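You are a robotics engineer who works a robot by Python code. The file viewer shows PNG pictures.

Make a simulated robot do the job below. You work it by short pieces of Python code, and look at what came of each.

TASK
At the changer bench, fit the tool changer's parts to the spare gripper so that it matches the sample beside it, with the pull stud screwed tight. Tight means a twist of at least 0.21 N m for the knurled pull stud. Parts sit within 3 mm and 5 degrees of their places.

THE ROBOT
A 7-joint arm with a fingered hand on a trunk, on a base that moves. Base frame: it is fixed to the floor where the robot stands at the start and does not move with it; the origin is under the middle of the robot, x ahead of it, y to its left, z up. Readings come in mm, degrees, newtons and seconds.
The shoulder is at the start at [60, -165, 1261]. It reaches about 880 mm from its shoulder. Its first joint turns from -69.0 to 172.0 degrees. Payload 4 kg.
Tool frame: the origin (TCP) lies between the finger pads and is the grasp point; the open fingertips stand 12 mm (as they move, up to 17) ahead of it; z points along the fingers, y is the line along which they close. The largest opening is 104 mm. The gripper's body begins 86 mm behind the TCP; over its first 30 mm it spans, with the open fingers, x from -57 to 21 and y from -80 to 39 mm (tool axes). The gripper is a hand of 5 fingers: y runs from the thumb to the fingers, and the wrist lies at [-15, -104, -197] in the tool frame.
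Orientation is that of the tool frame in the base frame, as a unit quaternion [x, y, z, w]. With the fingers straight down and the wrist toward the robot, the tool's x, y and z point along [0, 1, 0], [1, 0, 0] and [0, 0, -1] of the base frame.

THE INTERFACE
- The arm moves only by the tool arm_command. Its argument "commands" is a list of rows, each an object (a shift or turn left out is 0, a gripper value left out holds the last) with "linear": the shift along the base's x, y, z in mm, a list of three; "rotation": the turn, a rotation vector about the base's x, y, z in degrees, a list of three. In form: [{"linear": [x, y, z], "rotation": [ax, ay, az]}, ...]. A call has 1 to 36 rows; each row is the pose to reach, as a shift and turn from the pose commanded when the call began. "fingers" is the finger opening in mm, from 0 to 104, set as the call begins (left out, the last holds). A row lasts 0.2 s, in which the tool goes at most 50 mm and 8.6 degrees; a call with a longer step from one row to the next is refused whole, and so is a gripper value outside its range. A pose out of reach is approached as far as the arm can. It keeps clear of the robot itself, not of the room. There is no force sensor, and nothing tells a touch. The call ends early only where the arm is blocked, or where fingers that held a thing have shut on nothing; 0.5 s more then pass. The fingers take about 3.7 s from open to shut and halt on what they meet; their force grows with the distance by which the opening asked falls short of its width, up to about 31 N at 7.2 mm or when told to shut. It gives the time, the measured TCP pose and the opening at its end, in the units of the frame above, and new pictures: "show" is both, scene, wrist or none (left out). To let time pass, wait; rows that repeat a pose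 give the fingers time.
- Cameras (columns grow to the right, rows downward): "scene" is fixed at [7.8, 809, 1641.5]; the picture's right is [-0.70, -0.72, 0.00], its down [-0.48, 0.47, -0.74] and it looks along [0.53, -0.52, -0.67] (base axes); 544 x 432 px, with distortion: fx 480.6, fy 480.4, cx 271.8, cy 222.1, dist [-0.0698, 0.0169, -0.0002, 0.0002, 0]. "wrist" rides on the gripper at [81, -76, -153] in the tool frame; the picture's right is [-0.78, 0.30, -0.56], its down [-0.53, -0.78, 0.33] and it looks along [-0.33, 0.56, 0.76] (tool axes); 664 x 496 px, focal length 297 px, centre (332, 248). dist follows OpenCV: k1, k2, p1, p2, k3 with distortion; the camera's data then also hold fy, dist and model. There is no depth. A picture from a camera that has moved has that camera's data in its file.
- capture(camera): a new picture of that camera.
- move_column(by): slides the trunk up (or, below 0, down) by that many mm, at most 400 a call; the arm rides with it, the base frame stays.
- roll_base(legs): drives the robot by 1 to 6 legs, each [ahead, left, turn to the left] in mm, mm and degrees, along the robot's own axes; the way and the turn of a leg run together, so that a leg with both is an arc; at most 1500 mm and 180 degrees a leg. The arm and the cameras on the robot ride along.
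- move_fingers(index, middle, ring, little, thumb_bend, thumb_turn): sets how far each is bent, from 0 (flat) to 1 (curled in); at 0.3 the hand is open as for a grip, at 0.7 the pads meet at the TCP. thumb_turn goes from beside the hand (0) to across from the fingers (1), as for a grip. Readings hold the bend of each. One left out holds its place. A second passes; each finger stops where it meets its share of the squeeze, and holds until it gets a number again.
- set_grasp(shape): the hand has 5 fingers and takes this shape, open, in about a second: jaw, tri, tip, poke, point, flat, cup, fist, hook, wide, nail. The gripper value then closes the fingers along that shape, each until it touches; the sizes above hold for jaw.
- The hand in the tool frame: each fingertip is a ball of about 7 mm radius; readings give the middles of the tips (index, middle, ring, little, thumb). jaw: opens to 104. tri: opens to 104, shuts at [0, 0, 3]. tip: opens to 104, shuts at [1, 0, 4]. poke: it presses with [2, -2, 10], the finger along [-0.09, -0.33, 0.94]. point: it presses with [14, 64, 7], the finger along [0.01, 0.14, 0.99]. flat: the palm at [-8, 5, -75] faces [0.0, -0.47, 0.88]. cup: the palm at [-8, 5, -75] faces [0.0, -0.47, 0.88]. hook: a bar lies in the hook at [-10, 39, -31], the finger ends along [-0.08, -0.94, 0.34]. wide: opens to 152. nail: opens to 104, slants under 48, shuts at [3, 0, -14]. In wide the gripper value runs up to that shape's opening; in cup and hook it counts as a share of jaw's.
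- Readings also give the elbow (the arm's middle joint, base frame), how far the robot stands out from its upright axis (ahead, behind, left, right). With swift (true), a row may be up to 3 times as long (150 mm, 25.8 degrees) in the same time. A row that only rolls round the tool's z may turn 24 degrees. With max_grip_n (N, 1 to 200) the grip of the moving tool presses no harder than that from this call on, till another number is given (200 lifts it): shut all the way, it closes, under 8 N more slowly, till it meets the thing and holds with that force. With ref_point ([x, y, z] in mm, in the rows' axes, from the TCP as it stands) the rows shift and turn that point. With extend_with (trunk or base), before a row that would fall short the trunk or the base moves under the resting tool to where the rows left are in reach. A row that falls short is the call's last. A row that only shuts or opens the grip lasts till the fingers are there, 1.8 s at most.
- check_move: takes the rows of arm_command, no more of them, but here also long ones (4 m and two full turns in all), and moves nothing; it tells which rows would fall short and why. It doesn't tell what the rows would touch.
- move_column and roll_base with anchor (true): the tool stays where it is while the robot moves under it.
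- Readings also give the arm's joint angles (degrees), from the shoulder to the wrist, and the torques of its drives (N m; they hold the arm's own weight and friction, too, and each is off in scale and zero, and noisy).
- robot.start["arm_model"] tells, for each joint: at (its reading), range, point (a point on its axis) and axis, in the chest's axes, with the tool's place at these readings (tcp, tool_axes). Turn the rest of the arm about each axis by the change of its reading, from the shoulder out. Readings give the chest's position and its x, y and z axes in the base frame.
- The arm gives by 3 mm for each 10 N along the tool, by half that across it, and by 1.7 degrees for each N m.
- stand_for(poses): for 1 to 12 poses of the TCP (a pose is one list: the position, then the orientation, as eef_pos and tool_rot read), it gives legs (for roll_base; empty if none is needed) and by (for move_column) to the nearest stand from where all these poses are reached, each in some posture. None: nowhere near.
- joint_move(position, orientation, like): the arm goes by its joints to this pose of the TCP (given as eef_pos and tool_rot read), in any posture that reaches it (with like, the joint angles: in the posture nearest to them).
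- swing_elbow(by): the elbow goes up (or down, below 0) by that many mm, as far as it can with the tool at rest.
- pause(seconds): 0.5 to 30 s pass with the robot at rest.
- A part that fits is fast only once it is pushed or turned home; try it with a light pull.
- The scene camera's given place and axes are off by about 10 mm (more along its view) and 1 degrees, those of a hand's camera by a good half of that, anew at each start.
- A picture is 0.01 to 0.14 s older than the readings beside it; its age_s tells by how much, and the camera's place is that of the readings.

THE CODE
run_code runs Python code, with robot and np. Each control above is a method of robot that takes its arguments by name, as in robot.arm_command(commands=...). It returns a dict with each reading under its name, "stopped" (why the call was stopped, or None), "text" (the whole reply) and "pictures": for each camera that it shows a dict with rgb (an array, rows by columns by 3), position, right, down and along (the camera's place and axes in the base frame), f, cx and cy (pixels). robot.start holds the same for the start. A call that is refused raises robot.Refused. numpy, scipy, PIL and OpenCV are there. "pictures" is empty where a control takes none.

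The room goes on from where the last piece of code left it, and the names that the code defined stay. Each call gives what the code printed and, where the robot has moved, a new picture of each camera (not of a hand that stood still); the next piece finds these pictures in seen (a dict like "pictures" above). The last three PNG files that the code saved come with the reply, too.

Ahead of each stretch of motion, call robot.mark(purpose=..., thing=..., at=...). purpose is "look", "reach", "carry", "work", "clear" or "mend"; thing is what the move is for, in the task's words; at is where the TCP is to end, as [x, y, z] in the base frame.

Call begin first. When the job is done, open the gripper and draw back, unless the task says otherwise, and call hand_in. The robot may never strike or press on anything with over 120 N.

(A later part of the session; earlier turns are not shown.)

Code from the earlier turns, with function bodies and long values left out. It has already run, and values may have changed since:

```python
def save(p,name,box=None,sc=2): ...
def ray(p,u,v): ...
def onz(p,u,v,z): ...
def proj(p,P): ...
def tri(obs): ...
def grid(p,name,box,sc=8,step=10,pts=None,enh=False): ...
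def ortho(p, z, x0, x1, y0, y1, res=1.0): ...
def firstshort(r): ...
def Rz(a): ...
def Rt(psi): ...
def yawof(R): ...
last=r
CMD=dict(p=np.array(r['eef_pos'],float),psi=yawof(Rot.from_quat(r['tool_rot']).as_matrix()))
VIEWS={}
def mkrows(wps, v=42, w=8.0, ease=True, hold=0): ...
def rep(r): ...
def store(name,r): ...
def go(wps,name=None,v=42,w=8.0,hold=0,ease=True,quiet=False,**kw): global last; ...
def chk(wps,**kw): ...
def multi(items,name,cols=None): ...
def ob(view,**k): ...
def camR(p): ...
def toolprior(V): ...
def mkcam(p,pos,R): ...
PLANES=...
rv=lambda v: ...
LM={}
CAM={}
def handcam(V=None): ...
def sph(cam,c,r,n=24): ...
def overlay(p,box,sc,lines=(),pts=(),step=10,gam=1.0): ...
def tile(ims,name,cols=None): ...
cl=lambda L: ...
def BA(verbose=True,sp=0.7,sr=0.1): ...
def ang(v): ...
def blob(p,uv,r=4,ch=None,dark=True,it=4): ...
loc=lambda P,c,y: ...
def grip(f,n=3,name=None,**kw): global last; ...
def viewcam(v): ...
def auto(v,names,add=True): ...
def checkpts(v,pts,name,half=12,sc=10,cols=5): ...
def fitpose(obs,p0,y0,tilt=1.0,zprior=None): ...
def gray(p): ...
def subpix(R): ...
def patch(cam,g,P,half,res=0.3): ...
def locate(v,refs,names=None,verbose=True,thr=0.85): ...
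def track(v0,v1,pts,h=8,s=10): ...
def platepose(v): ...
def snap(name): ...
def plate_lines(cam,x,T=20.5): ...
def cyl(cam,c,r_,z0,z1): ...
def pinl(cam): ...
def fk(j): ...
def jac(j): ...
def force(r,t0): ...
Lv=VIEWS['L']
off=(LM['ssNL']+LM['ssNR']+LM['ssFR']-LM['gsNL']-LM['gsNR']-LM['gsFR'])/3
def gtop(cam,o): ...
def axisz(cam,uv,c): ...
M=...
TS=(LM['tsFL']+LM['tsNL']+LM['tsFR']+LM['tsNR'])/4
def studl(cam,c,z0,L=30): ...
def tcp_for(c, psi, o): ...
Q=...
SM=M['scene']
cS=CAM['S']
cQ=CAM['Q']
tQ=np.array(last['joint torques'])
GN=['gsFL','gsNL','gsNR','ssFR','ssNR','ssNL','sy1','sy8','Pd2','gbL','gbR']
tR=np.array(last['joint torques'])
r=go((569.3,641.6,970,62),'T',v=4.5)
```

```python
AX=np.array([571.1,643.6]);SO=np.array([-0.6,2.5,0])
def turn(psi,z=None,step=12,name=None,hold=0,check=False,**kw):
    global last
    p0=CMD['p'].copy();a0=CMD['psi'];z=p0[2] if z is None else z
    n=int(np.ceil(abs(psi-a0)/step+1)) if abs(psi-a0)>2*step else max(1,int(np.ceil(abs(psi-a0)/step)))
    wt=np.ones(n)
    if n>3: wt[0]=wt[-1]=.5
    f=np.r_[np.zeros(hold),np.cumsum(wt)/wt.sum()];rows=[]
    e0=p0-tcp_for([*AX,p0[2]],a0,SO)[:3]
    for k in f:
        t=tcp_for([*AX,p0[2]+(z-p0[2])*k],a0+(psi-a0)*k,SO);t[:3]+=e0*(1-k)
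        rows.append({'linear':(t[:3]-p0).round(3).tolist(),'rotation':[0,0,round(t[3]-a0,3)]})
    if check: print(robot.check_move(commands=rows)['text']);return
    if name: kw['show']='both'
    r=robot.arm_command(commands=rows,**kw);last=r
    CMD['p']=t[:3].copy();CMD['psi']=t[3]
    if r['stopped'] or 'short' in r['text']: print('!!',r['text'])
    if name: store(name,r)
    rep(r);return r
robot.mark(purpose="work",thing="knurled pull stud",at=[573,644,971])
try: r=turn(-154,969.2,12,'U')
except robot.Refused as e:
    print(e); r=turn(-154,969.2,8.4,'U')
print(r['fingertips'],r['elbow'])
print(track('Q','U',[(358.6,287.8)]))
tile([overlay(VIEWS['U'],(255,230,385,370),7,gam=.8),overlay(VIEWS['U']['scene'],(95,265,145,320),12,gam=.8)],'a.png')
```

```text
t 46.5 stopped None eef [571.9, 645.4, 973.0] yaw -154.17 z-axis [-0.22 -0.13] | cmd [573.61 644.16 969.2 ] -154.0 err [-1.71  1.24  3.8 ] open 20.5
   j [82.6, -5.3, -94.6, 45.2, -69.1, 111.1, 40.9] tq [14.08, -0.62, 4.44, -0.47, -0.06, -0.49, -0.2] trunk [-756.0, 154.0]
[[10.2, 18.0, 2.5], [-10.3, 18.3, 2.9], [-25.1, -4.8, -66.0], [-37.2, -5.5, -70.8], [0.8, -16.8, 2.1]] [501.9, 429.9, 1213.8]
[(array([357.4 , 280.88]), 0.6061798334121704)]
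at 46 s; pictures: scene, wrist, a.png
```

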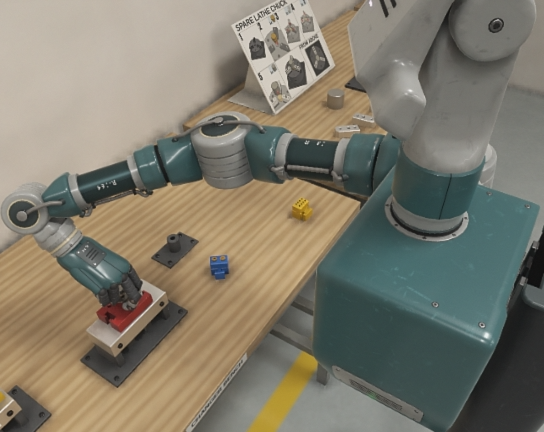

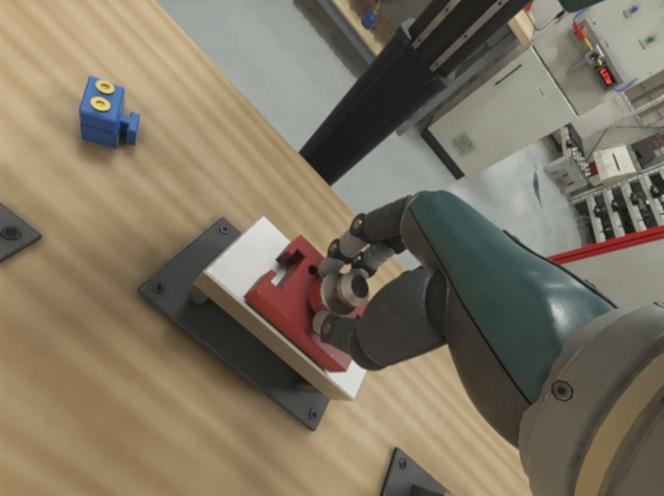

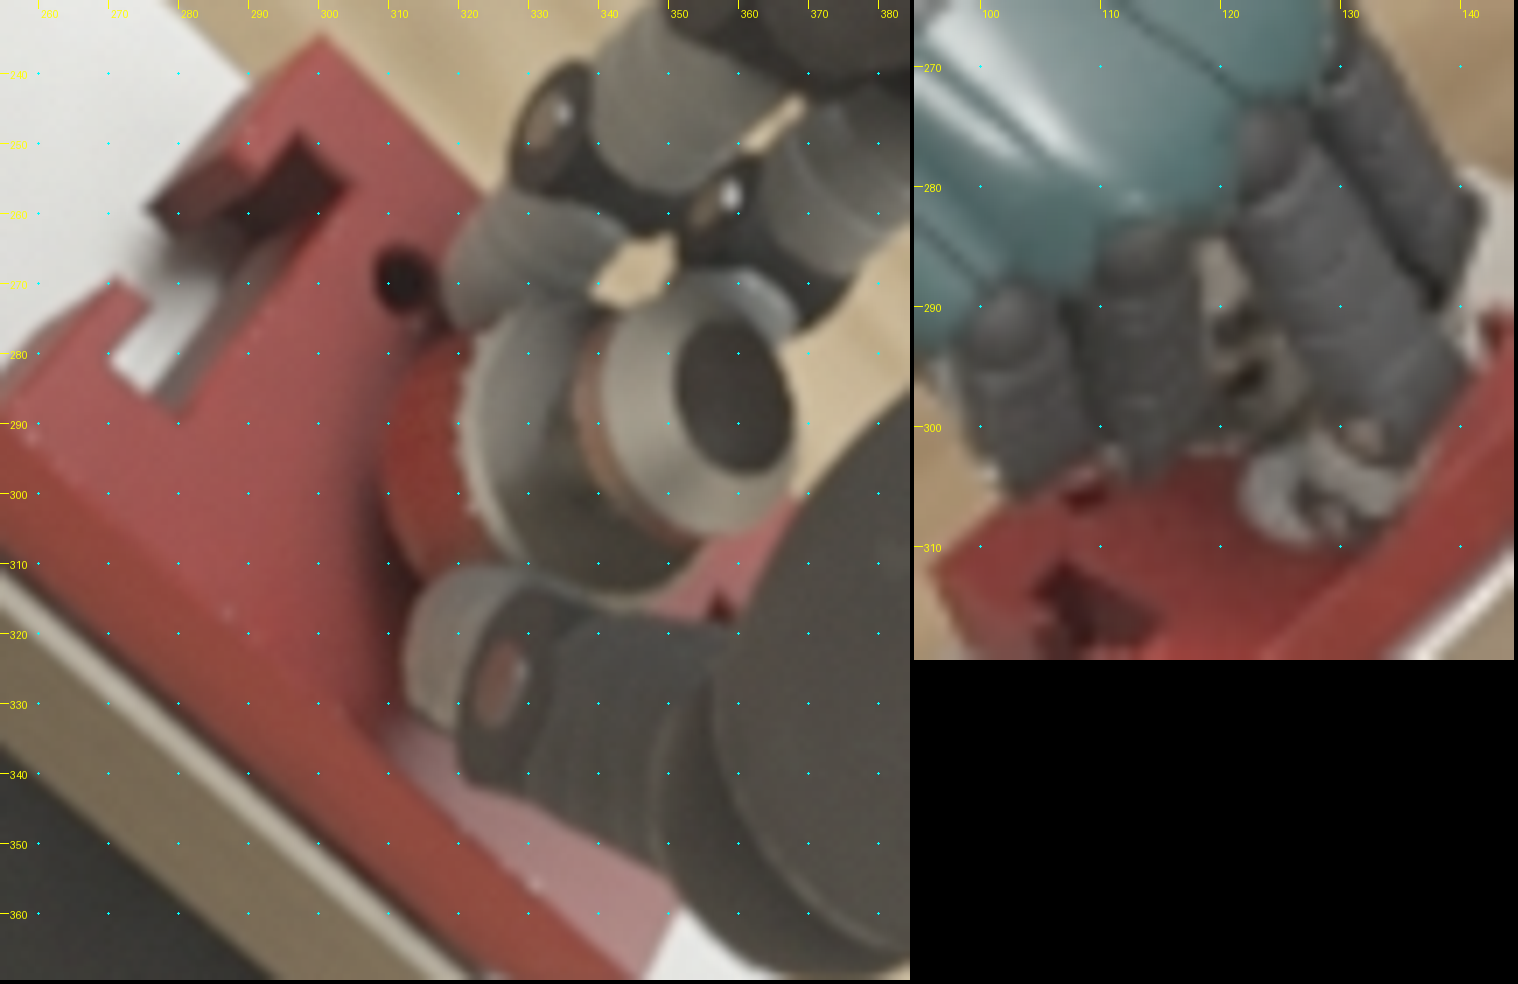

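```python
U=VIEWS['U']
locate('U',['A','G','Q'],names=['gsFL','gsNR','gsFR','tsNL','ssFR','Pd2','bp1','bp2'],thr=.6)
nm=['gsFL','gsNR','gsFR','tsNL','ssFR','Pd2','bp1','bp2','PNR','gNR']
checkpts('U',[proj(CAM['U'],LM[n])[0] for n in nm],'b.png',half=16,sc=9,cols=5)
```

```text
U ['gsFR', 'bp1', 'bp2', 'gsFL', 'Pd2'] rms 0.66 tool [574.31 643.61 971.83] yaw -154.08 tilt [-0.15  0.  ] tool-cmd [ 0.7  -0.55  2.63] dx [ 1.62 -1.78 -0.25  0.05 -0.01  0.08]
at 46 s; pictures: b.png
```

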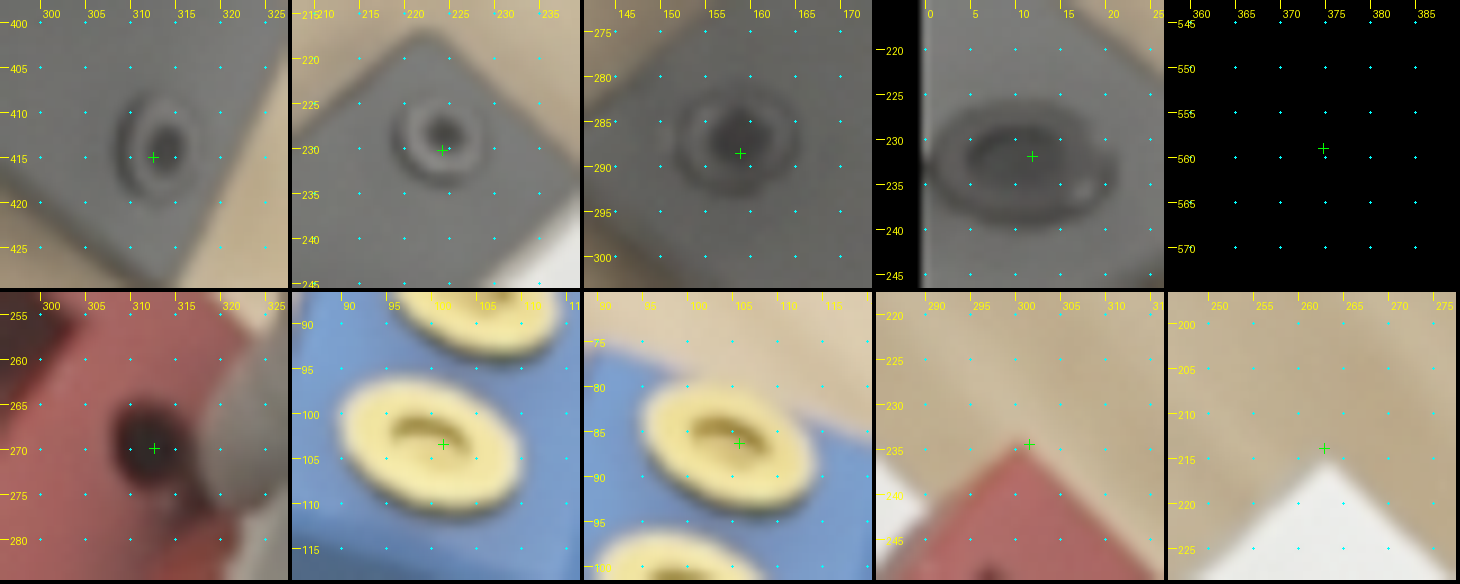

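```python
ob('U',gsFL=(312.7,414.1),gsNR=(223.7,228.9),gsFR=(158.4,287.3),tsNL=(10.7,232.7),Pd2=(311.8,269.3),bp1=(99.8,103.4),bp2=(104.6,86.3),PNR=(300.5,234))
BA(verbose=['Ph','Pd1','Pd2','PFL','PFR','PNR','ghole','bp1','bp2','y1'])
cS=CAM['S']
AXv=np.r_[LM['Ph'][:2],0]
locate('T',['Q'],names=['gsNL','gsNR','ssFR','ssNR','sy1','sy8','gbL','gbR'])
print('T',axisz(CAM['T'],(359.2,287.2),AXv),'U',axisz(CAM['U'],(359.4,286.1),AXv),'sample',axisz(CAM['B'],(314.7,215),AXv+off))
print('N',axisz(CAM['N'],(357.3,290.7),TS))
grid(Q,'a.png',(250,0,315,60),sc=12)
```

```text
cost 102.8 HE [ 4.68 -7.44 -5.65 -0.2   0.35 -0.25] sd [0.35 0.4  0.49 0.06 0.07 0.06] S [-20.24  -0.01   3.93  -0.86  -1.13   0.64] df -0.18
extra [ 0.04 -0.52 -0.43  0.49  0.74  0.91 -0.2  -0.5  -0.18  0.72 -0.13 -0.11  1.02 -0.05 -0.03 -0.28 -0.13 -1.15]
W1 rms 0.16 worst tsNL [ 0.11 -0.35] [ 0.71  0.2  -0.19  0.03 -0.09  0.01] 
A rms 0.13 worst tsFL [0.42 0.08] [-0.6  -0.19  0.19 -0.02 -0.04 -0.04] tool-cmd [-2.25 -0.11 -0.16] -0.40 tilt [-0.07 -0.05]
B rms 0.10 worst gsFL [ 0.27 -0.19] [-0.03 -0.02  0.06 -0.03 -0.02  0.04] tool-cmd [0.19 2.17 0.3 ] -0.16 tilt [0.05 0.02]
C rms 0.07 worst rFR [-0.21  0.01] [-1.   -1.18  0.16  0.    0.   -0.07] tool-cmd [ 0.35 -1.39 -1.12] -0.18 tilt [-0.27  0.18]
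D rms 0.06 worst RFL [-0.09  0.1 ] [-0.3   0.31  0.41  0.04 -0.01  0.  ] tool-cmd [0.49 2.14 1.15] -0.16 tilt [-0.31  0.24]
E rms 0.11 worst RFL [ 0.25 -0.11] [ 0.55  0.02  0.62  0.06 -0.01  0.1 ] tool-cmd [-1.49  0.72  0.51] -0.20 tilt [-0.33 -0.04]
G rms 0.12 worst gFL [0.08 0.37] [-0.3   0.36 -0.13 -0.03 -0.03 -0.03] tool-cmd [-2.71  1.24 -0.17] -0.08 tilt [0.08 0.02]
L rms 0.12 worst PFL [-0.11 -0.37] [ 0.53 -0.4   0.39 -0.04 -0.01  0.04] tool-cmd [ 0.26 -0.88 -0.1 ] -0.26 tilt [-0.23  0.04]
M rms 0.08 worst tsNR [0.08 0.16] [ 0.2   0.52 -0.48 -0.03 -0.02 -0.01] tool-cmd [0.08 0.66 1.3 ] -0.31 tilt [-0.18 -0.05]
N rms 0.04 worst tsFL [ 0.04 -0.08] [-0.09  0.49  0.03  0.   -0.01  0.02] tool-cmd [ 0.45  0.1  -0.01] -0.41 tilt [-0.26  0.01]
Q rms 0.15 worst PFL [-0.19  0.53] [-0.17  0.21 -1.13 -0.01  0.    0.03] tool-cmd [-0.41 -0.02 -0.29] -0.11 tilt [-0.28  0.19]
U rms 0.24 worst gsNR [-0.02  0.77] [ 0.46 -0.6  -0.13 -0.03 -0.07 -0.09] tool-cmd [-0.46  0.63  2.75] -0.25 tilt [-0.09 -0.08]
S rms 0.16 worst gFL [-0.55  0.24]  
PFL [588.09 690.94 955.67] [0.47 0.37 0.65]
PFR [607.89 609.41 955.28] [0.43 0.33 0.63]
PNR [553.5  596.57 955.32] [0.35 0.31 0.59]
Pd1 [583.28 665.94 955.36] [0.42 0.34 0.63]
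Pd2 [563.41 622.15 955.4 ] [0.35 0.31 0.59]
Ph [570.55 643.6  955.35] [0.4  0.33 0.63]
bp1 [591.95 423.69 890.22] [0.33 0.34 0.64]
bp2 [580.75 409.57 890.23] [0.34 0.36 0.65]
ghole [570.61 644.12 932.58] [0.43 0.39 0.69]
y1 [586.67 145.61 889.97] [0.51 0.65 0.71]
T ['gsNL', 'gsNR', 'ssFR', 'ssNR', 'sy1', 'sy8', 'gbL', 'gbR'] rms 0.10 tool [569.22 642.18 972.56] yaw 61.86 tilt [0.15 0.08] tool-cmd [-0.08  0.58  2.56] dx [-0.17 -0.06 -0.52 -0.02  0.01 -0.05]
T (np.float64(996.8), array([-0. ,  0.1])) U (np.float64(996.4), array([0.1, 0.3])) sample (np.float64(988.7), array([ 0., -0.]))
N (np.float64(924.0), array([-0.1, -0.2]))
at 46 s; pictures: a.png
```

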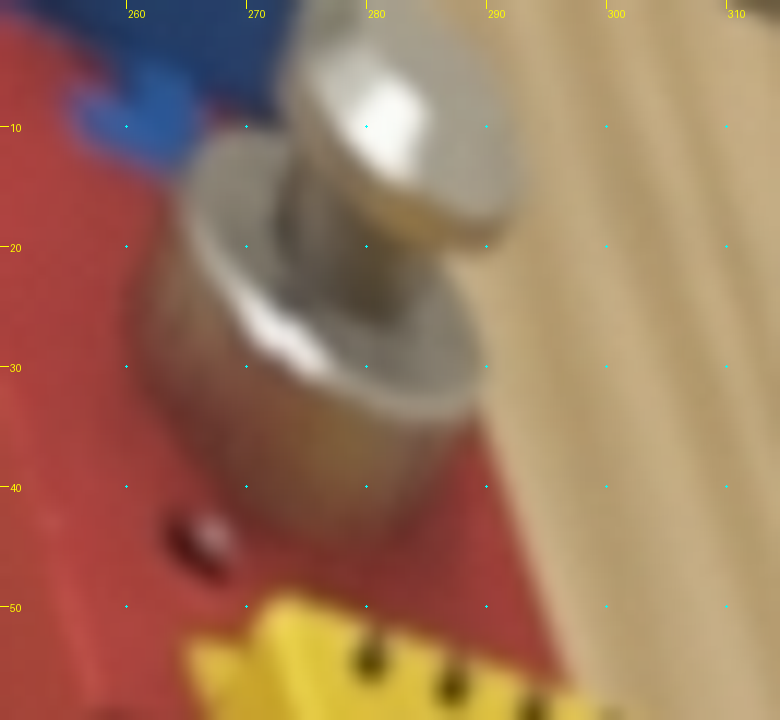

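```python
AX=np.array([570.8,643.4]);SO=np.array([-0.5,2.5,0])
robot.mark(purpose="work",thing="knurled pull stud",at=[569,642,972])
r=turn(62,972.5,18,'V',hold=2,fingers=42)
GN=['gsNL','gsNR','ssFR','ssNR','sy1','sy8','gbL','gbR']
locate('V',['Q'],names=GN)
def knob(v,ref='T',uv=(359.2,287.2)):
    (a,sc),=track(ref,v,[(352,288)],h=13,s=9)
    z=axisz(CAM[v],a-(352,288)+np.array(uv),AXv);print('knob',v,z,round(sc,2));return z[0]
knob('V')
tile([overlay(VIEWS[k],(275,250,385,350),7,gam=.8) for k in 'TV'],'a.png')
```

```text
t 50.7 stopped None eef [569.1, 643.0, 973.3] yaw 62.23 z-axis [ 0.19 -0.17] | cmd [569.18 641.43 972.5 ] 62.0 err [-0.08  1.57  0.8 ] open 43.3
   j [100.6, 24.0, -118.4, 106.5, -118.7, 35.7, -128.6] tq [11.97, 0.43, 6.91, -0.68, -0.16, -0.42, 0.03] trunk [-756.0, 154.0]
V ['gsNL', 'gsNR', 'ssFR', 'ssNR', 'sy1', 'sy8', 'gbL', 'gbR'] rms 0.07 tool [568.99 643.02 973.01] yaw 62.13 tilt [ 0.18 -0.25] tool-cmd [-0.19  1.59  0.51] dx [ 0.1  -0.11 -0.44 -0.01 -0.   -0.06]
knob V (np.float64(995.8), array([-0.1,  0.4])) 0.91
at 51 s; pictures: scene, wrist, a.png
```

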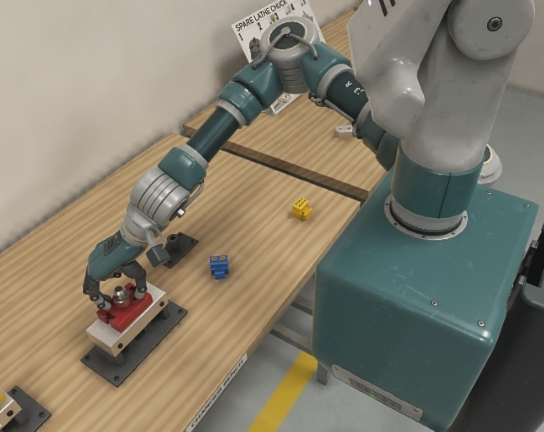

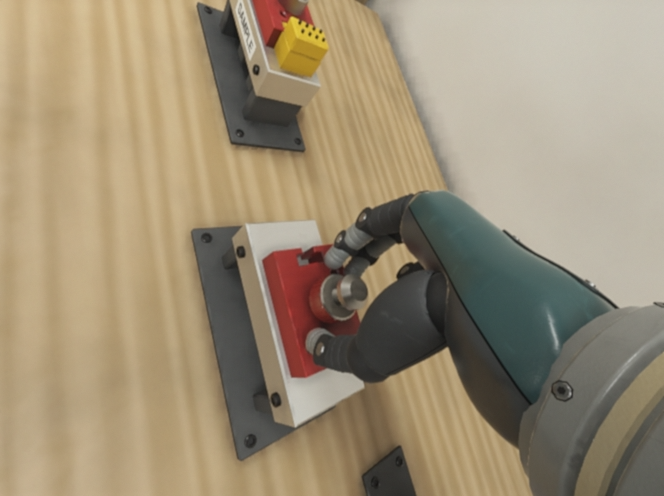

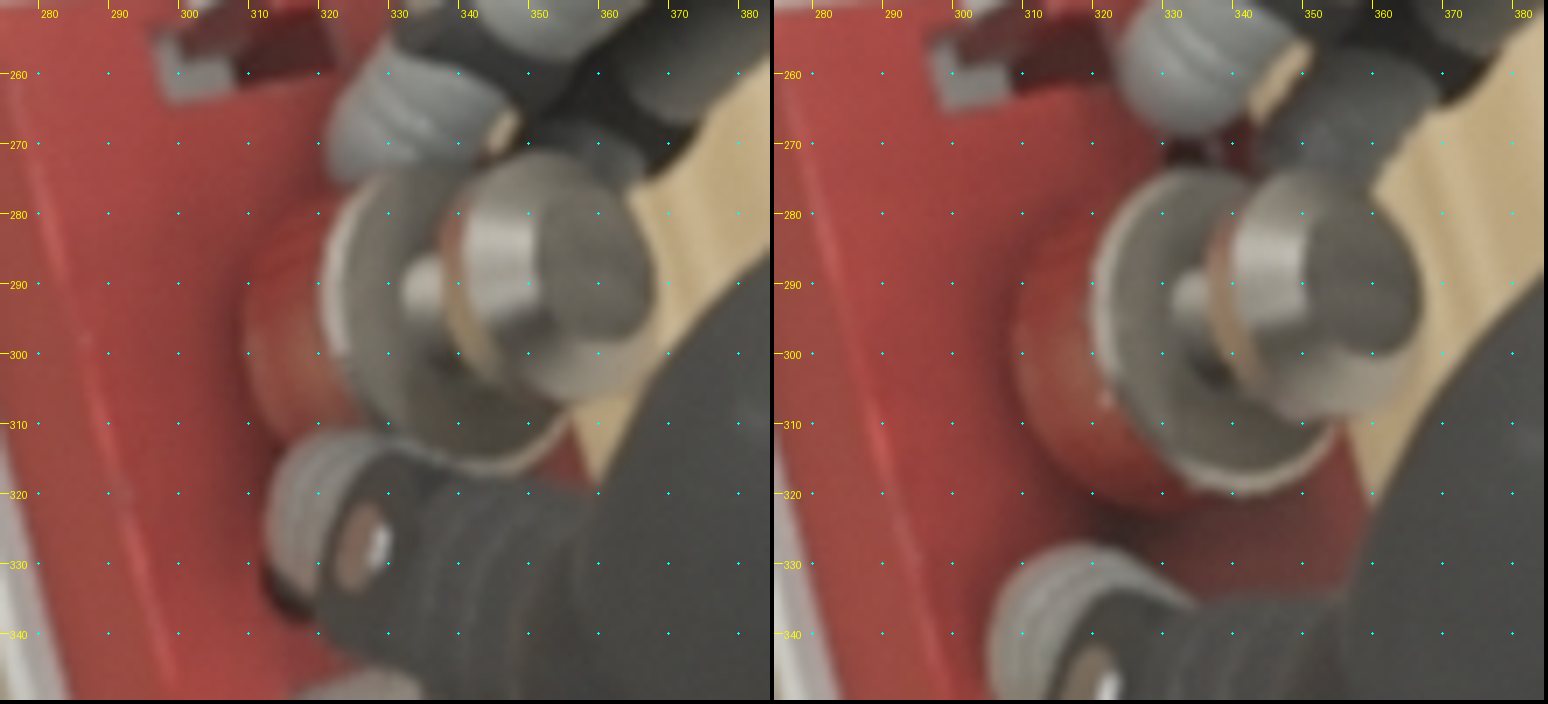

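```python
def reach(psi,z=None,step=8):
    p0=CMD['p'].copy();a0=CMD['psi'];z=z or p0[2]
    an=np.arange(a0,psi,np.sign(psi-a0)*step)[1:][:36]
    r=robot.check_move(commands=[{'linear':(tcp_for([*AX,z],a,SO)[:3]-p0).tolist(),'rotation':[0,0,float(a-a0)]} for a in an])
    n,why=firstshort(r);return (an[n-2] if n else an[-1]),why
print(reach(-215))
robot.mark(purpose="work",thing="knurled pull stud",at=[573,644,971])
r=grip(14,1)
r=turn(-154,971.0,12,'U2')
print(r['fingertips'],r['elbow'],reach(135))
```

```text
(np.float64(-210.0), '')
t 52.0 stopped None eef [569.5, 643.1, 972.8] yaw 61.87 z-axis [-0.14 -0.08] | cmd [569.18 641.43 972.5 ] 62.0 err [0.32 1.67 0.3 ] open 21.4
   j [100.4, 24.1, -118.3, 106.5, -118.9, 35.8, -128.2] tq [12.74, 0.29, 6.54, -0.44, -0.05, -0.18, -0.1] trunk [-756.0, 154.0]
   tips [[9.4, 17.4, 4.0], [-9.8, 18.8, 3.1], [-0.3, -17.9, 1.9]] [0.62, 0.62, 0.99, 0.99, 0.6, 1.0]
t 56.3 stopped None eef [572.4, 643.7, 970.9] yaw -154.01 z-axis [-0.12 -0.19] | cmd [573.27 644.05 971.  ] -154.0 err [-0.87 -0.35 -0.1 ] open 19.7
   j [82.7, -5.1, -94.7, 45.8, -68.9, 111.0, 41.2] tq [14.81, -0.9, 5.77, -0.35, 0.26, -0.4, -0.23] trunk [-756.0, 154.0]
[[9.4, 17.4, 4.0], [-9.6, 18.0, 4.0], [-24.8, -4.5, -66.0], [-37.7, -5.0, -71.9], [-0.3, -17.9, 1.9]] [503.8, 429.1, 1216.9] (np.float64(78.0), 'joint 7 at its end ')
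at 56 s; pictures: scene, wrist
```

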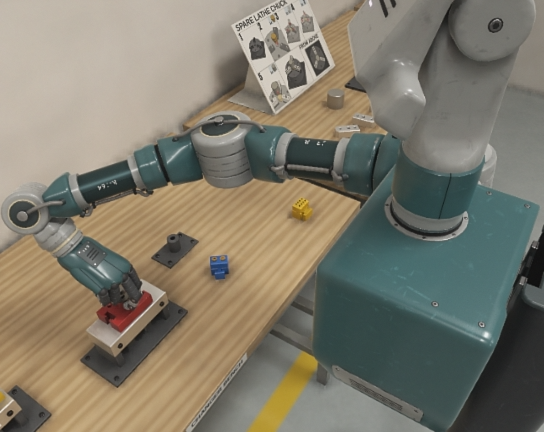

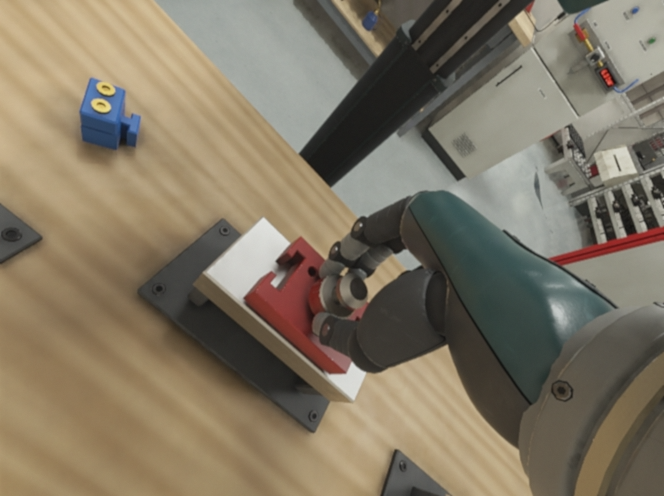

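```python
UN=['gsFL','gsNR','gsFR','bp1','bp2','PNR']
locate('U2',['U'],names=UN);knob('U2','U',(359.4,286.1))
print(reach(-330))
```

```text
U2 ['gsFL', 'gsNR', 'gsFR', 'bp1', 'bp2', 'PNR'] rms 0.08 tool [572.47 644.05 972.3 ] yaw -154.06 tilt [-0.12 -0.2 ] tool-cmd [-0.8  0.   1.3] dx [-0.54  0.02  0.78 -0.07 -0.01 -0.13]
knob U2 (np.float64(995.4), array([0.1, 0.4])) 0.99
(np.float64(-306.0), 'joint 5, 7 at its end ')
at 56 s; pictures: scene, wrist
```

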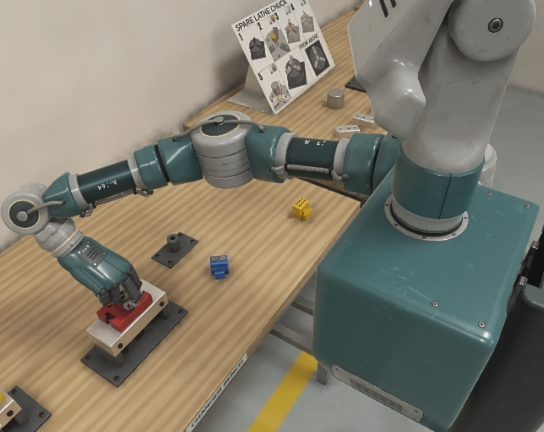

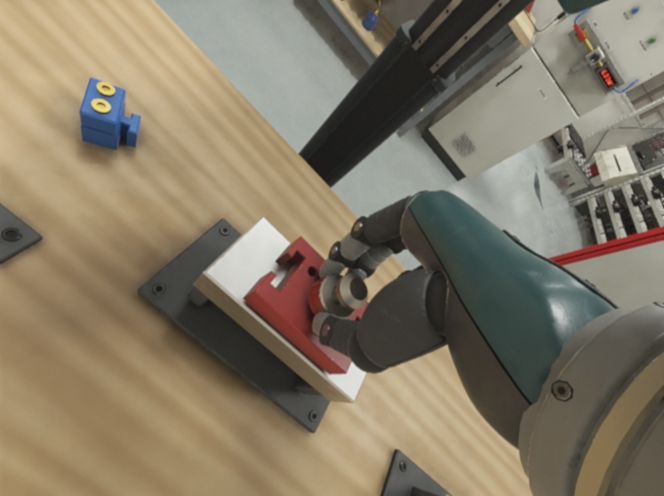

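```python
r=turn(-235,970.7,12,'U3');print(r['elbow'],r['fingertips'])
save(VIEWS['U3']['scene'],'a.png',sc=1.5)
print(reach(135,step=8.5))
```

```text
t 58.5 stopped None eef [570.9, 642.0, 972.1] yaw 124.55 z-axis [-0.29  0.15] | cmd [571.82 641.07 970.7 ] -235.0 err [-0.92  0.93  1.4 ] open 19.9
   j [79.4, 22.0, -89.4, 80.4, -66.9, 64.5, 118.2] tq [13.6, 0.67, 7.23, 0.18, 0.17, 0.03, 0.04] trunk [-756.0, 154.0]
[521.7, 269.5, 1201.4] [[8.3, 16.4, 4.0], [-9.0, 18.5, 3.8], [-24.8, -4.5, -66.0], [-37.7, -5.0, -71.9], [-0.8, -18.2, 2.0]]
(np.float64(71.0), '')
at 58 s; pictures: scene, wrist, a.png
```

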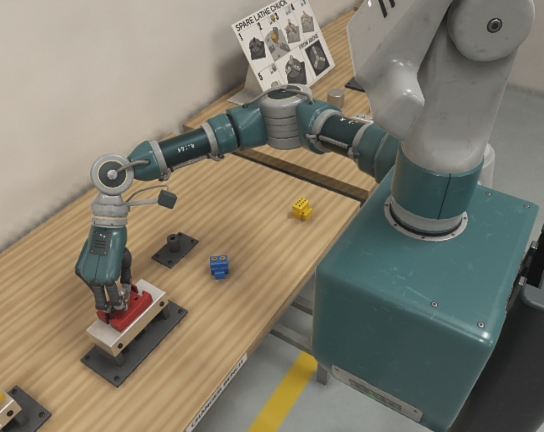

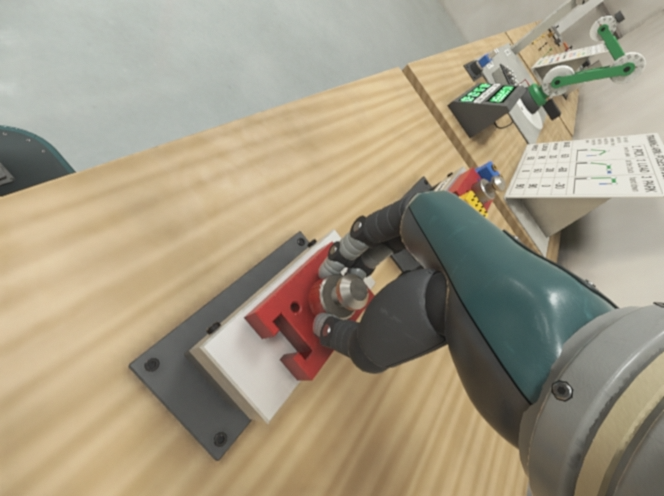

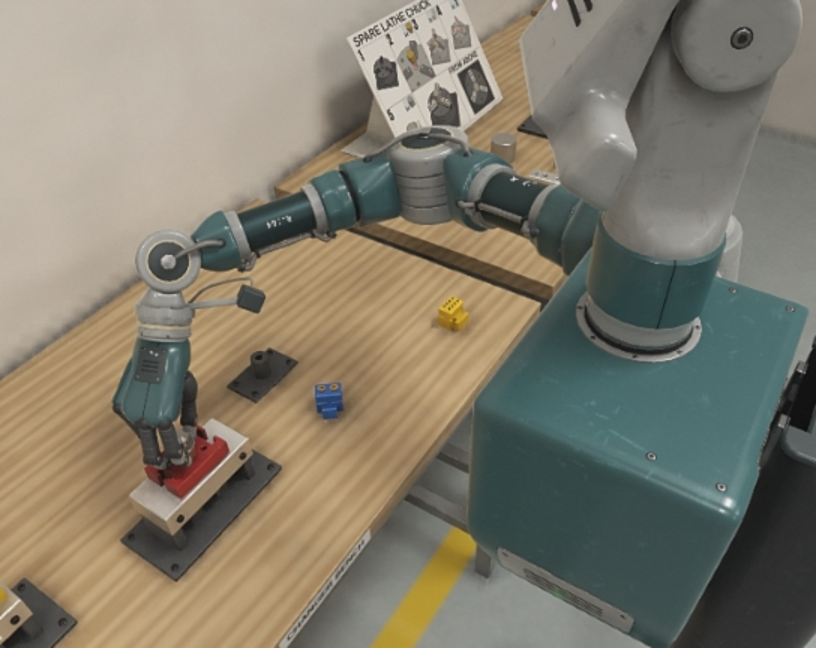

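```python
HK=[]
def cycle(k,z,end=-250):
    robot.mark(purpose="work",thing="knurled pull stud",at=[571,643,round(z-1)])
    r=turn(70,z,19,'V%d'%k,hold=2,fingers=42)
    assert not r['stopped'] and 'short' not in r['text']
    locate('V%d'%k,['Q'],names=GN);HK.append(knob('V%d'%k))
    if end is None: return
    r=turn(end,z-1.5*(70-end)/360-.2,12,'X%d'%k,hold=1,fingers=14)
    print([r['fingertips'][i] for i in(0,1,4)],r['elbow'])
cycle(3,971.3,None)
r=grip(14,1)
r=turn(-250,969.8,12,'X3');print([r['fingertips'][i] for i in(0,1,4)],r['elbow'])
cycle(4,970.2,None)
tile([overlay(VIEWS[k],(275,250,385,350),5,gam=.8) for k in ('V3','X3','V4')],'a.png')
```

```text
t 63.8 stopped None eef [569.3, 641.4, 972.5] yaw 70.19 z-axis [0.25 0.07] | cmd [569.48 641.22 971.3 ] 70.0 err [-0.18  0.18  1.2 ] open 41.9
   j [102.5, 23.8, -121.3, 104.5, -109.5, 28.8, -142.8] tq [12.31, 0.36, 7.09, -1.01, -0.04, -0.48, 0.0] trunk [-756.0, 154.0]
V3 ['gsNL', 'gsNR', 'ssFR', 'ssNR', 'sy1', 'sy8', 'gbL', 'gbR'] rms 0.12 tool [569.74 641.84 971.71] yaw 70.01 tilt [ 0.16 -0.07] tool-cmd [0.27 0.62 0.41] dx [ 0.09  0.34 -0.07 -0.08  0.09 -0.17]
knob V3 (np.float64(994.5), array([-0.1,  0.3])) 0.92
t 65.1 stopped None eef [569.3, 641.1, 972.0] yaw 69.85 z-axis [0.15 0.21] | cmd [569.48 641.22 971.3 ] 70.0 err [-0.18 -0.12  0.7 ] open 19.2
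   j [102.3, 23.9, -121.2, 104.6, -109.9, 28.9, -142.3] tq [12.6, 0.19, 6.91, -0.65, -0.03, -0.53, -0.07] trunk [-756.0, 154.0]
   tips [[9.9, 18.0, 3.5], [-9.8, 18.7, 2.5], [-0.5, -15.9, 1.8]] [0.61, 0.61, 0.98, 0.99, 0.63, 1.0]
t 71.1 stopped None eef [571.4, 641.2, 971.8] yaw 110.15 z-axis [-0.23 -0.04] | cmd [571.19 640.88 969.8 ] -250.0 err [0.21 0.32 2.  ] open 19.9
   j [80.9, 25.7, -92.4, 87.8, -73.4, 54.2, 136.2] tq [14.17, -0.06, 7.94, 0.82, 0.47, -0.51, 0.07] trunk [-756.0, 154.0]
[[9.9, 18.0, 3.5], [-9.0, 19.0, 2.9], [0.4, -16.7, 2.0]] [516.8, 246.9, 1212.3]
t 76.7 stopped None eef [569.8, 641.1, 970.8] yaw 70.08 z-axis [0.13 0.09] | cmd [569.48 641.22 970.2 ] 70.0 err [ 0.32 -0.12  0.6 ] open 41.6
   j [103.1, 23.3, -122.2, 104.4, -109.2, 28.1, -142.3] tq [11.52, 0.07, 7.24, -0.99, -0.21, -0.47, -0.05] trunk [-756.0, 154.0]
V4 ['gsNL', 'gsNR', 'ssFR', 'ssNR', 'sy1', 'sy8', 'gbL', 'gbR'] rms 0.10 tool [569.17 641.48 970.85] yaw 69.91 tilt [0.14 0.01] tool-cmd [-0.31  0.25  0.65] dx [-0.24  0.17  0.14  0.01  0.05 -0.17]
knob V4 (np.float64(993.3), array([-0.2,  0.3])) 0.91
at 77 s; pictures: scene, wrist, a.png
```

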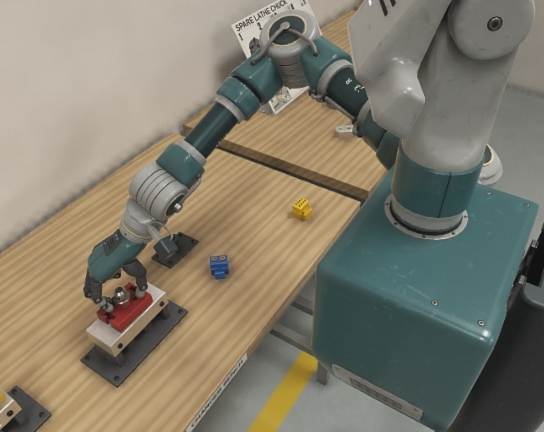

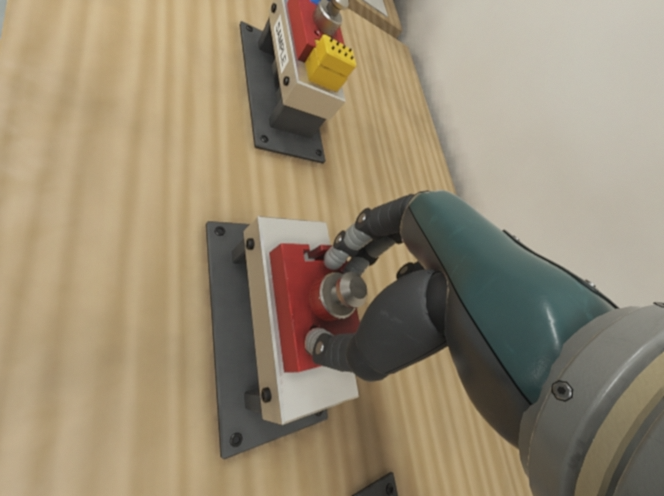

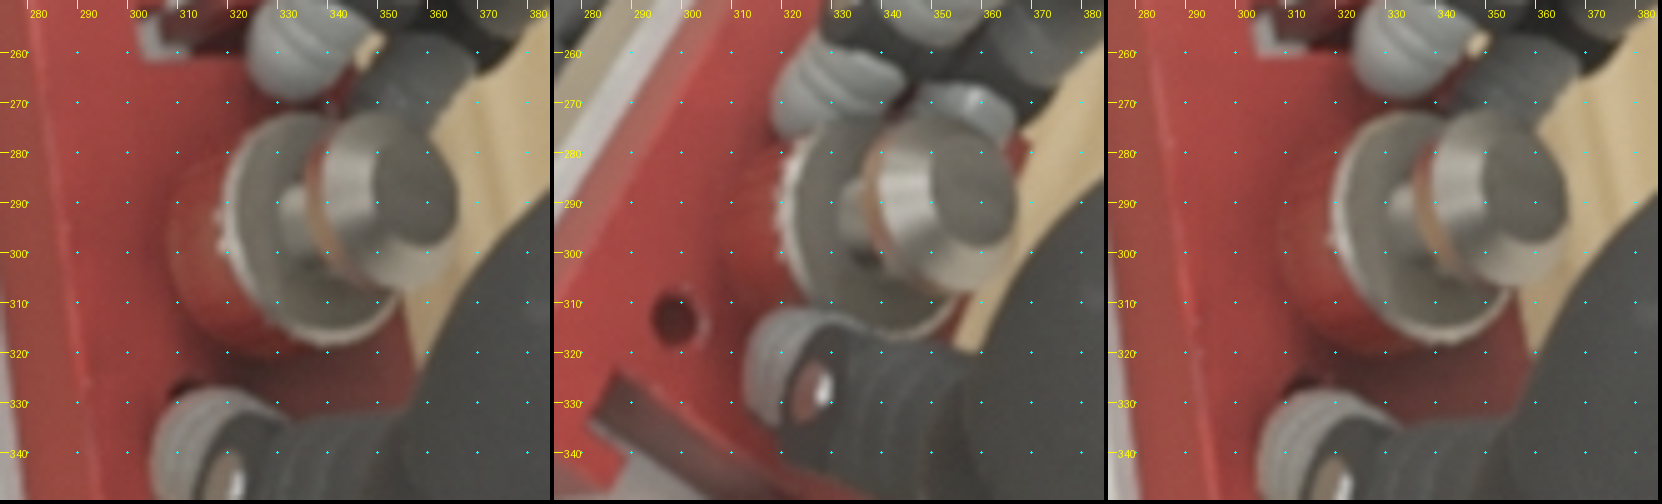

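```python
r=grip(14,1)
r=turn(-250,968.6,12,'X4');print([r['fingertips'][i] for i in(0,1,4)],r['elbow'])
cycle(5,968.9,None)
tile([overlay(VIEWS[k],(275,250,385,350),5,gam=.8) for k in ('X3','X4','V5')],'a.png')
```

```text
t 78.0 stopped None eef [570.1, 641.5, 971.2] yaw 69.96 z-axis [0. 0.] | cmd [569.48 641.22 970.2 ] 70.0 err [0.62 0.28 1.  ] open 18.2
   j [103.1, 23.4, -122.2, 104.4, -109.3, 28.1, -142.0] tq [12.02, 0.41, 6.52, -0.33, -0.09, -0.22, 0.01] trunk [-756.0, 154.0]
   tips [[11.3, 16.7, 3.8], [-8.4, 19.6, 3.9], [0.0, -17.3, 2.0]] [0.61, 0.61, 0.98, 0.99, 0.62, 1.0]
t 84.0 stopped None eef [569.7, 641.3, 970.5] yaw 110.28 z-axis [-0.47  0.03] | cmd [571.19 640.88 968.6 ] -250.0 err [-1.49  0.42  1.9 ] open 19.6
   j [80.3, 25.6, -92.0, 87.4, -73.3, 54.5, 135.9] tq [13.09, 0.54, 7.16, 0.32, 0.07, -0.54, -0.04] trunk [-756.0, 154.0]
[[9.2, 17.2, 3.7], [-8.6, 18.2, 3.7], [-0.2, -17.9, 1.7]] [521.4, 250.1, 1206.0]
t 89.5 stopped None eef [569.1, 642.2, 969.8] yaw 70.19 z-axis [0.25 0.07] | cmd [569.48 641.22 968.9 ] 70.0 err [-0.38  0.98  0.9 ] open 43.0
   j [102.1, 23.5, -121.4, 104.3, -109.9, 28.6, -142.4] tq [12.92, 0.43, 6.61, -1.17, -0.12, -0.49, 0.0] trunk [-756.0, 154.0]
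V5 ['gsNL', 'gsNR', 'ssFR', 'ssNR', 'sy1', 'sy8', 'gbL', 'gbR'] rms 0.13 tool [568.73 642.65 969.28] yaw 70.12 tilt [ 0.22 -0.05] tool-cmd [-0.74  1.42  0.38] dx [-0.38  0.02 -0.92 -0.06 -0.   -0.08]
knob V5 (np.float64(991.9), array([-0.1,  0.3])) 0.92
at 89 s; pictures: scene, wrist, a.png
```

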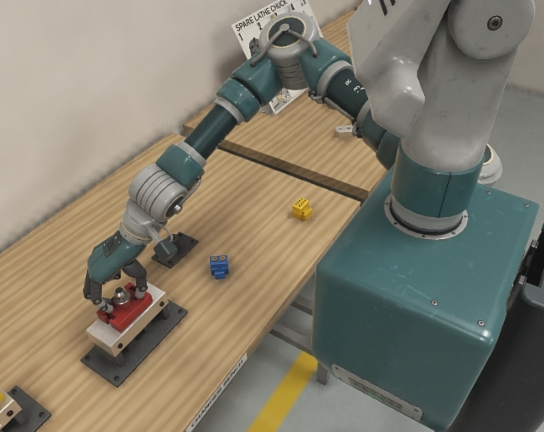

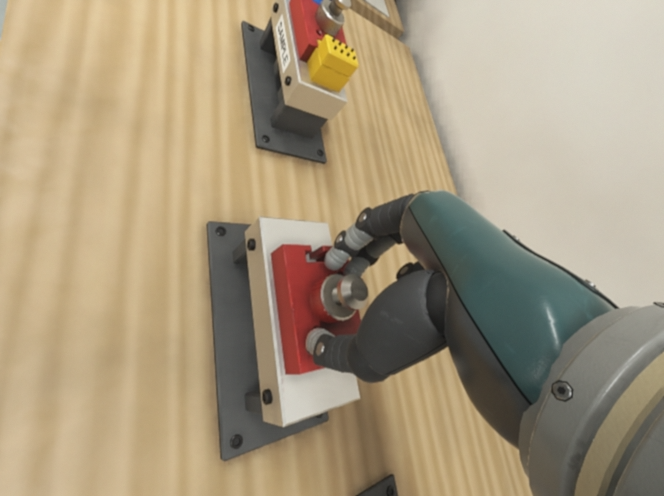

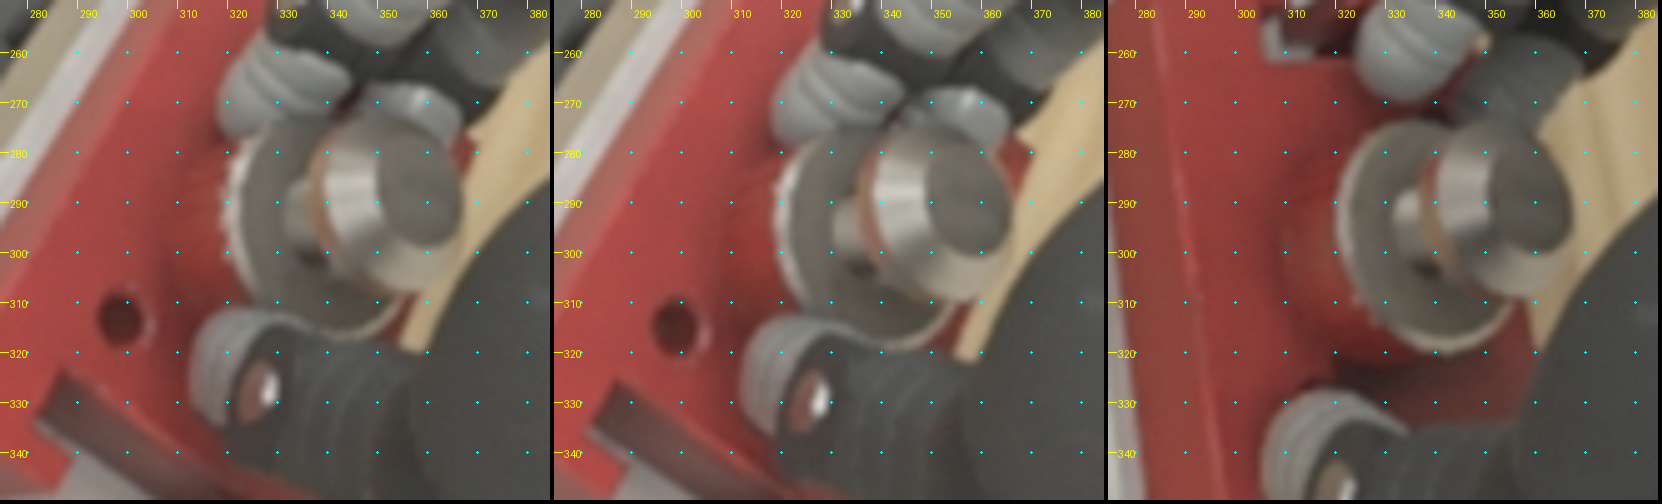

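```python
locate('P',['M'],names=['tsFL','tsNL','tsNR','gsFR'],thr=.75)
print('stand top',axisz(CAM['P'],blob(VIEWS['P'],(288,314.3),9),TS),'plate',LM['Ph'])
def tips(r): print('   tips',[r['fingertips'][i] for i in(0,1,4)],r['bend'])
r=grip(0,1,'Y5')
r=turn(-90,968.1,12,'X5a');tips(r)
tile([overlay(VIEWS[k],(285,240,395,360),6,gam=.8) for k in ('Y5','X5a')],'a.png')
```

```text
P ['tsFL', 'tsNL', 'tsNR', 'gsFR'] rms 0.19 tool [707.67 451.34 959.96] yaw 24.67 tilt [-0.28 -0.07] tool-cmd [ 0.47  1.74 -0.04] dx [ 0.86 -0.35  0.04 -0.02 -0.    0.03]
stand top (np.float64(888.3), array([0.2, 0.5])) plate [570.55 643.6  955.35]
t 91.6 stopped None eef [569.7, 639.7, 969.9] yaw 69.85 z-axis [0.02 0.11] | cmd [569.48 641.22 968.9 ] 70.0 err [ 0.22 -1.52  1.  ] open 21.3
   j [102.0, 23.7, -121.4, 104.3, -110.0, 28.7, -142.2] tq [12.89, -0.27, 7.53, -1.29, -0.15, -0.66, -0.08] trunk [-756.0, 154.0]
   tips [[9.2, 19.2, 3.8], [-11.1, 18.8, 3.2], [1.2, -15.9, 2.0]] [0.6, 0.62, 0.99, 1.0, 0.62, 1.0]
t 95.1 stopped None eef [570.2, 646.6, 969.1] yaw -90.23 z-axis [ 0.11 -0.11] | cmd [571.3 645.9 968.1] -90.0 err [-1.1  0.7  1. ] open 20.8
   j [84.4, -7.6, -100.2, 62.5, -94.9, 115.9, -6.6] tq [12.99, -0.99, 5.34, -0.32, 0.04, 0.5, -0.06] trunk [-756.0, 154.0]
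   tips [[9.8, 19.2, 4.6], [-9.4, 19.1, 3.1], [-0.3, -16.2, 1.9]] [0.61, 0.61, 1.0, 1.0, 0.62, 1.0]
at 95 s; pictures: scene, wrist, a.png
```

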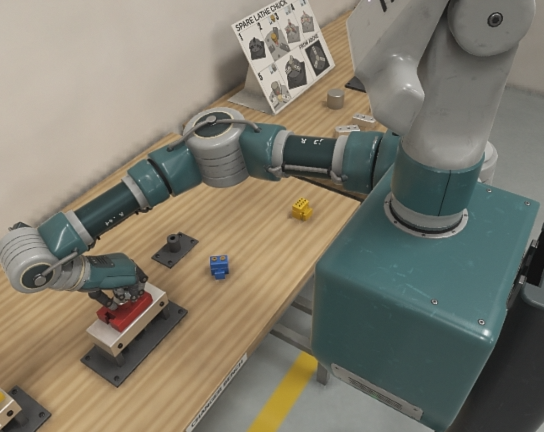

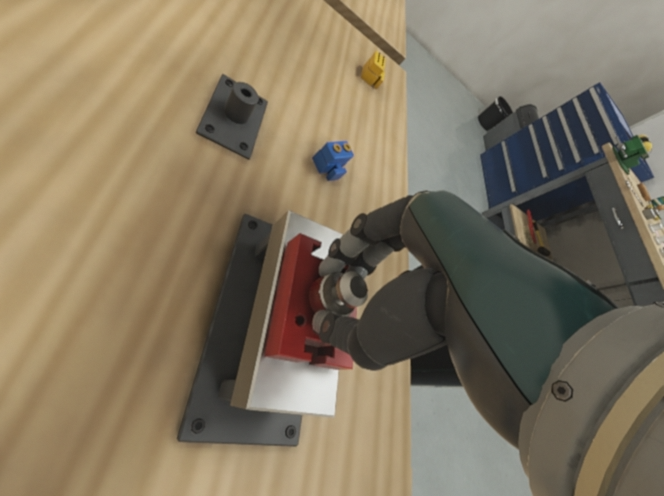

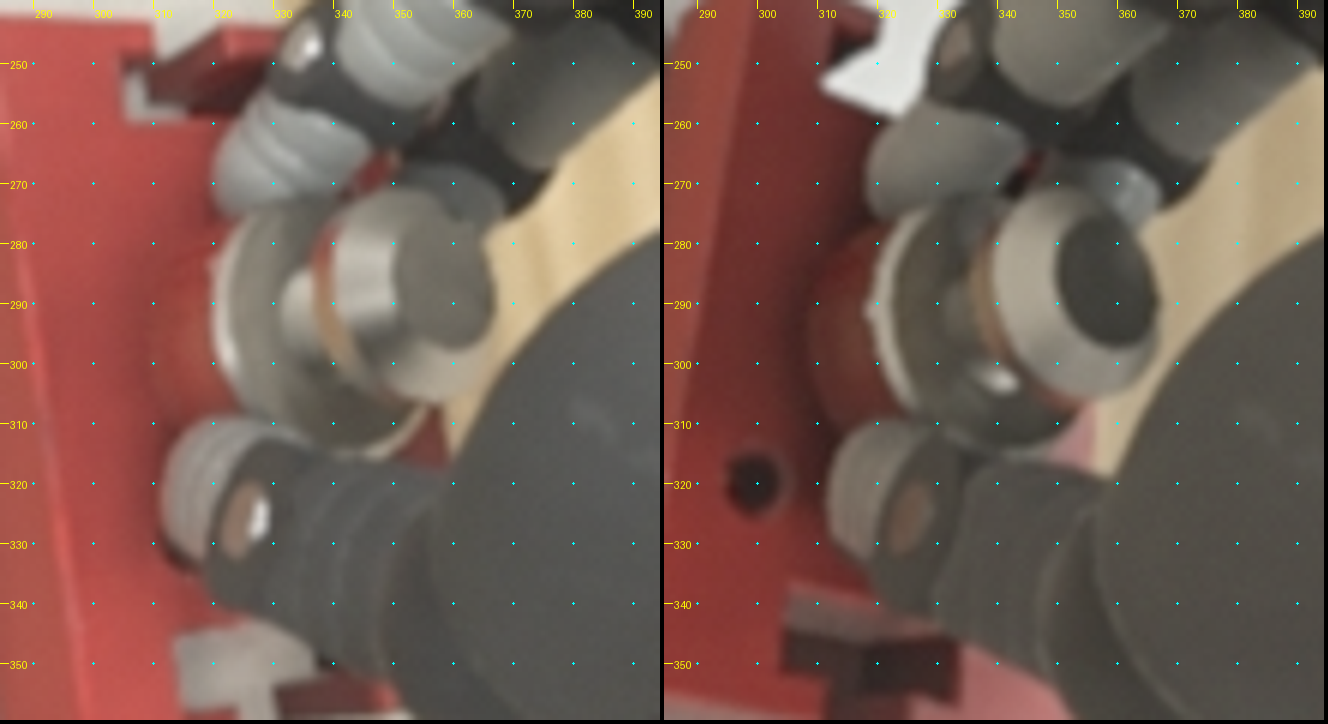

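```python
r=turn(-250,967.4,12,'X5');tips(r)
tile([overlay(VIEWS[k],(285,240,395,360),6,gam=.8) for k in ('X4','X5')],'a.png')
```

```text
t 98.5 stopped None eef [570.5, 640.0, 968.3] yaw 110.04 z-axis [-0.19  0.43] | cmd [571.19 640.88 967.4 ] -250.0 err [-0.69 -0.88  0.9 ] open 19.0
   j [80.3, 25.9, -92.4, 87.8, -73.3, 53.7, 135.9] tq [14.03, -0.59, 7.71, -0.08, -0.02, -1.11, 0.0] trunk [-756.0, 154.0]
   tips [[9.6, 17.2, 4.2], [-8.0, 19.8, 3.4], [-4.8, -15.9, 2.2]] [0.63, 0.6, 1.0, 1.0, 0.62, 1.0]
at 98 s; pictures: scene, wrist, a.png
```

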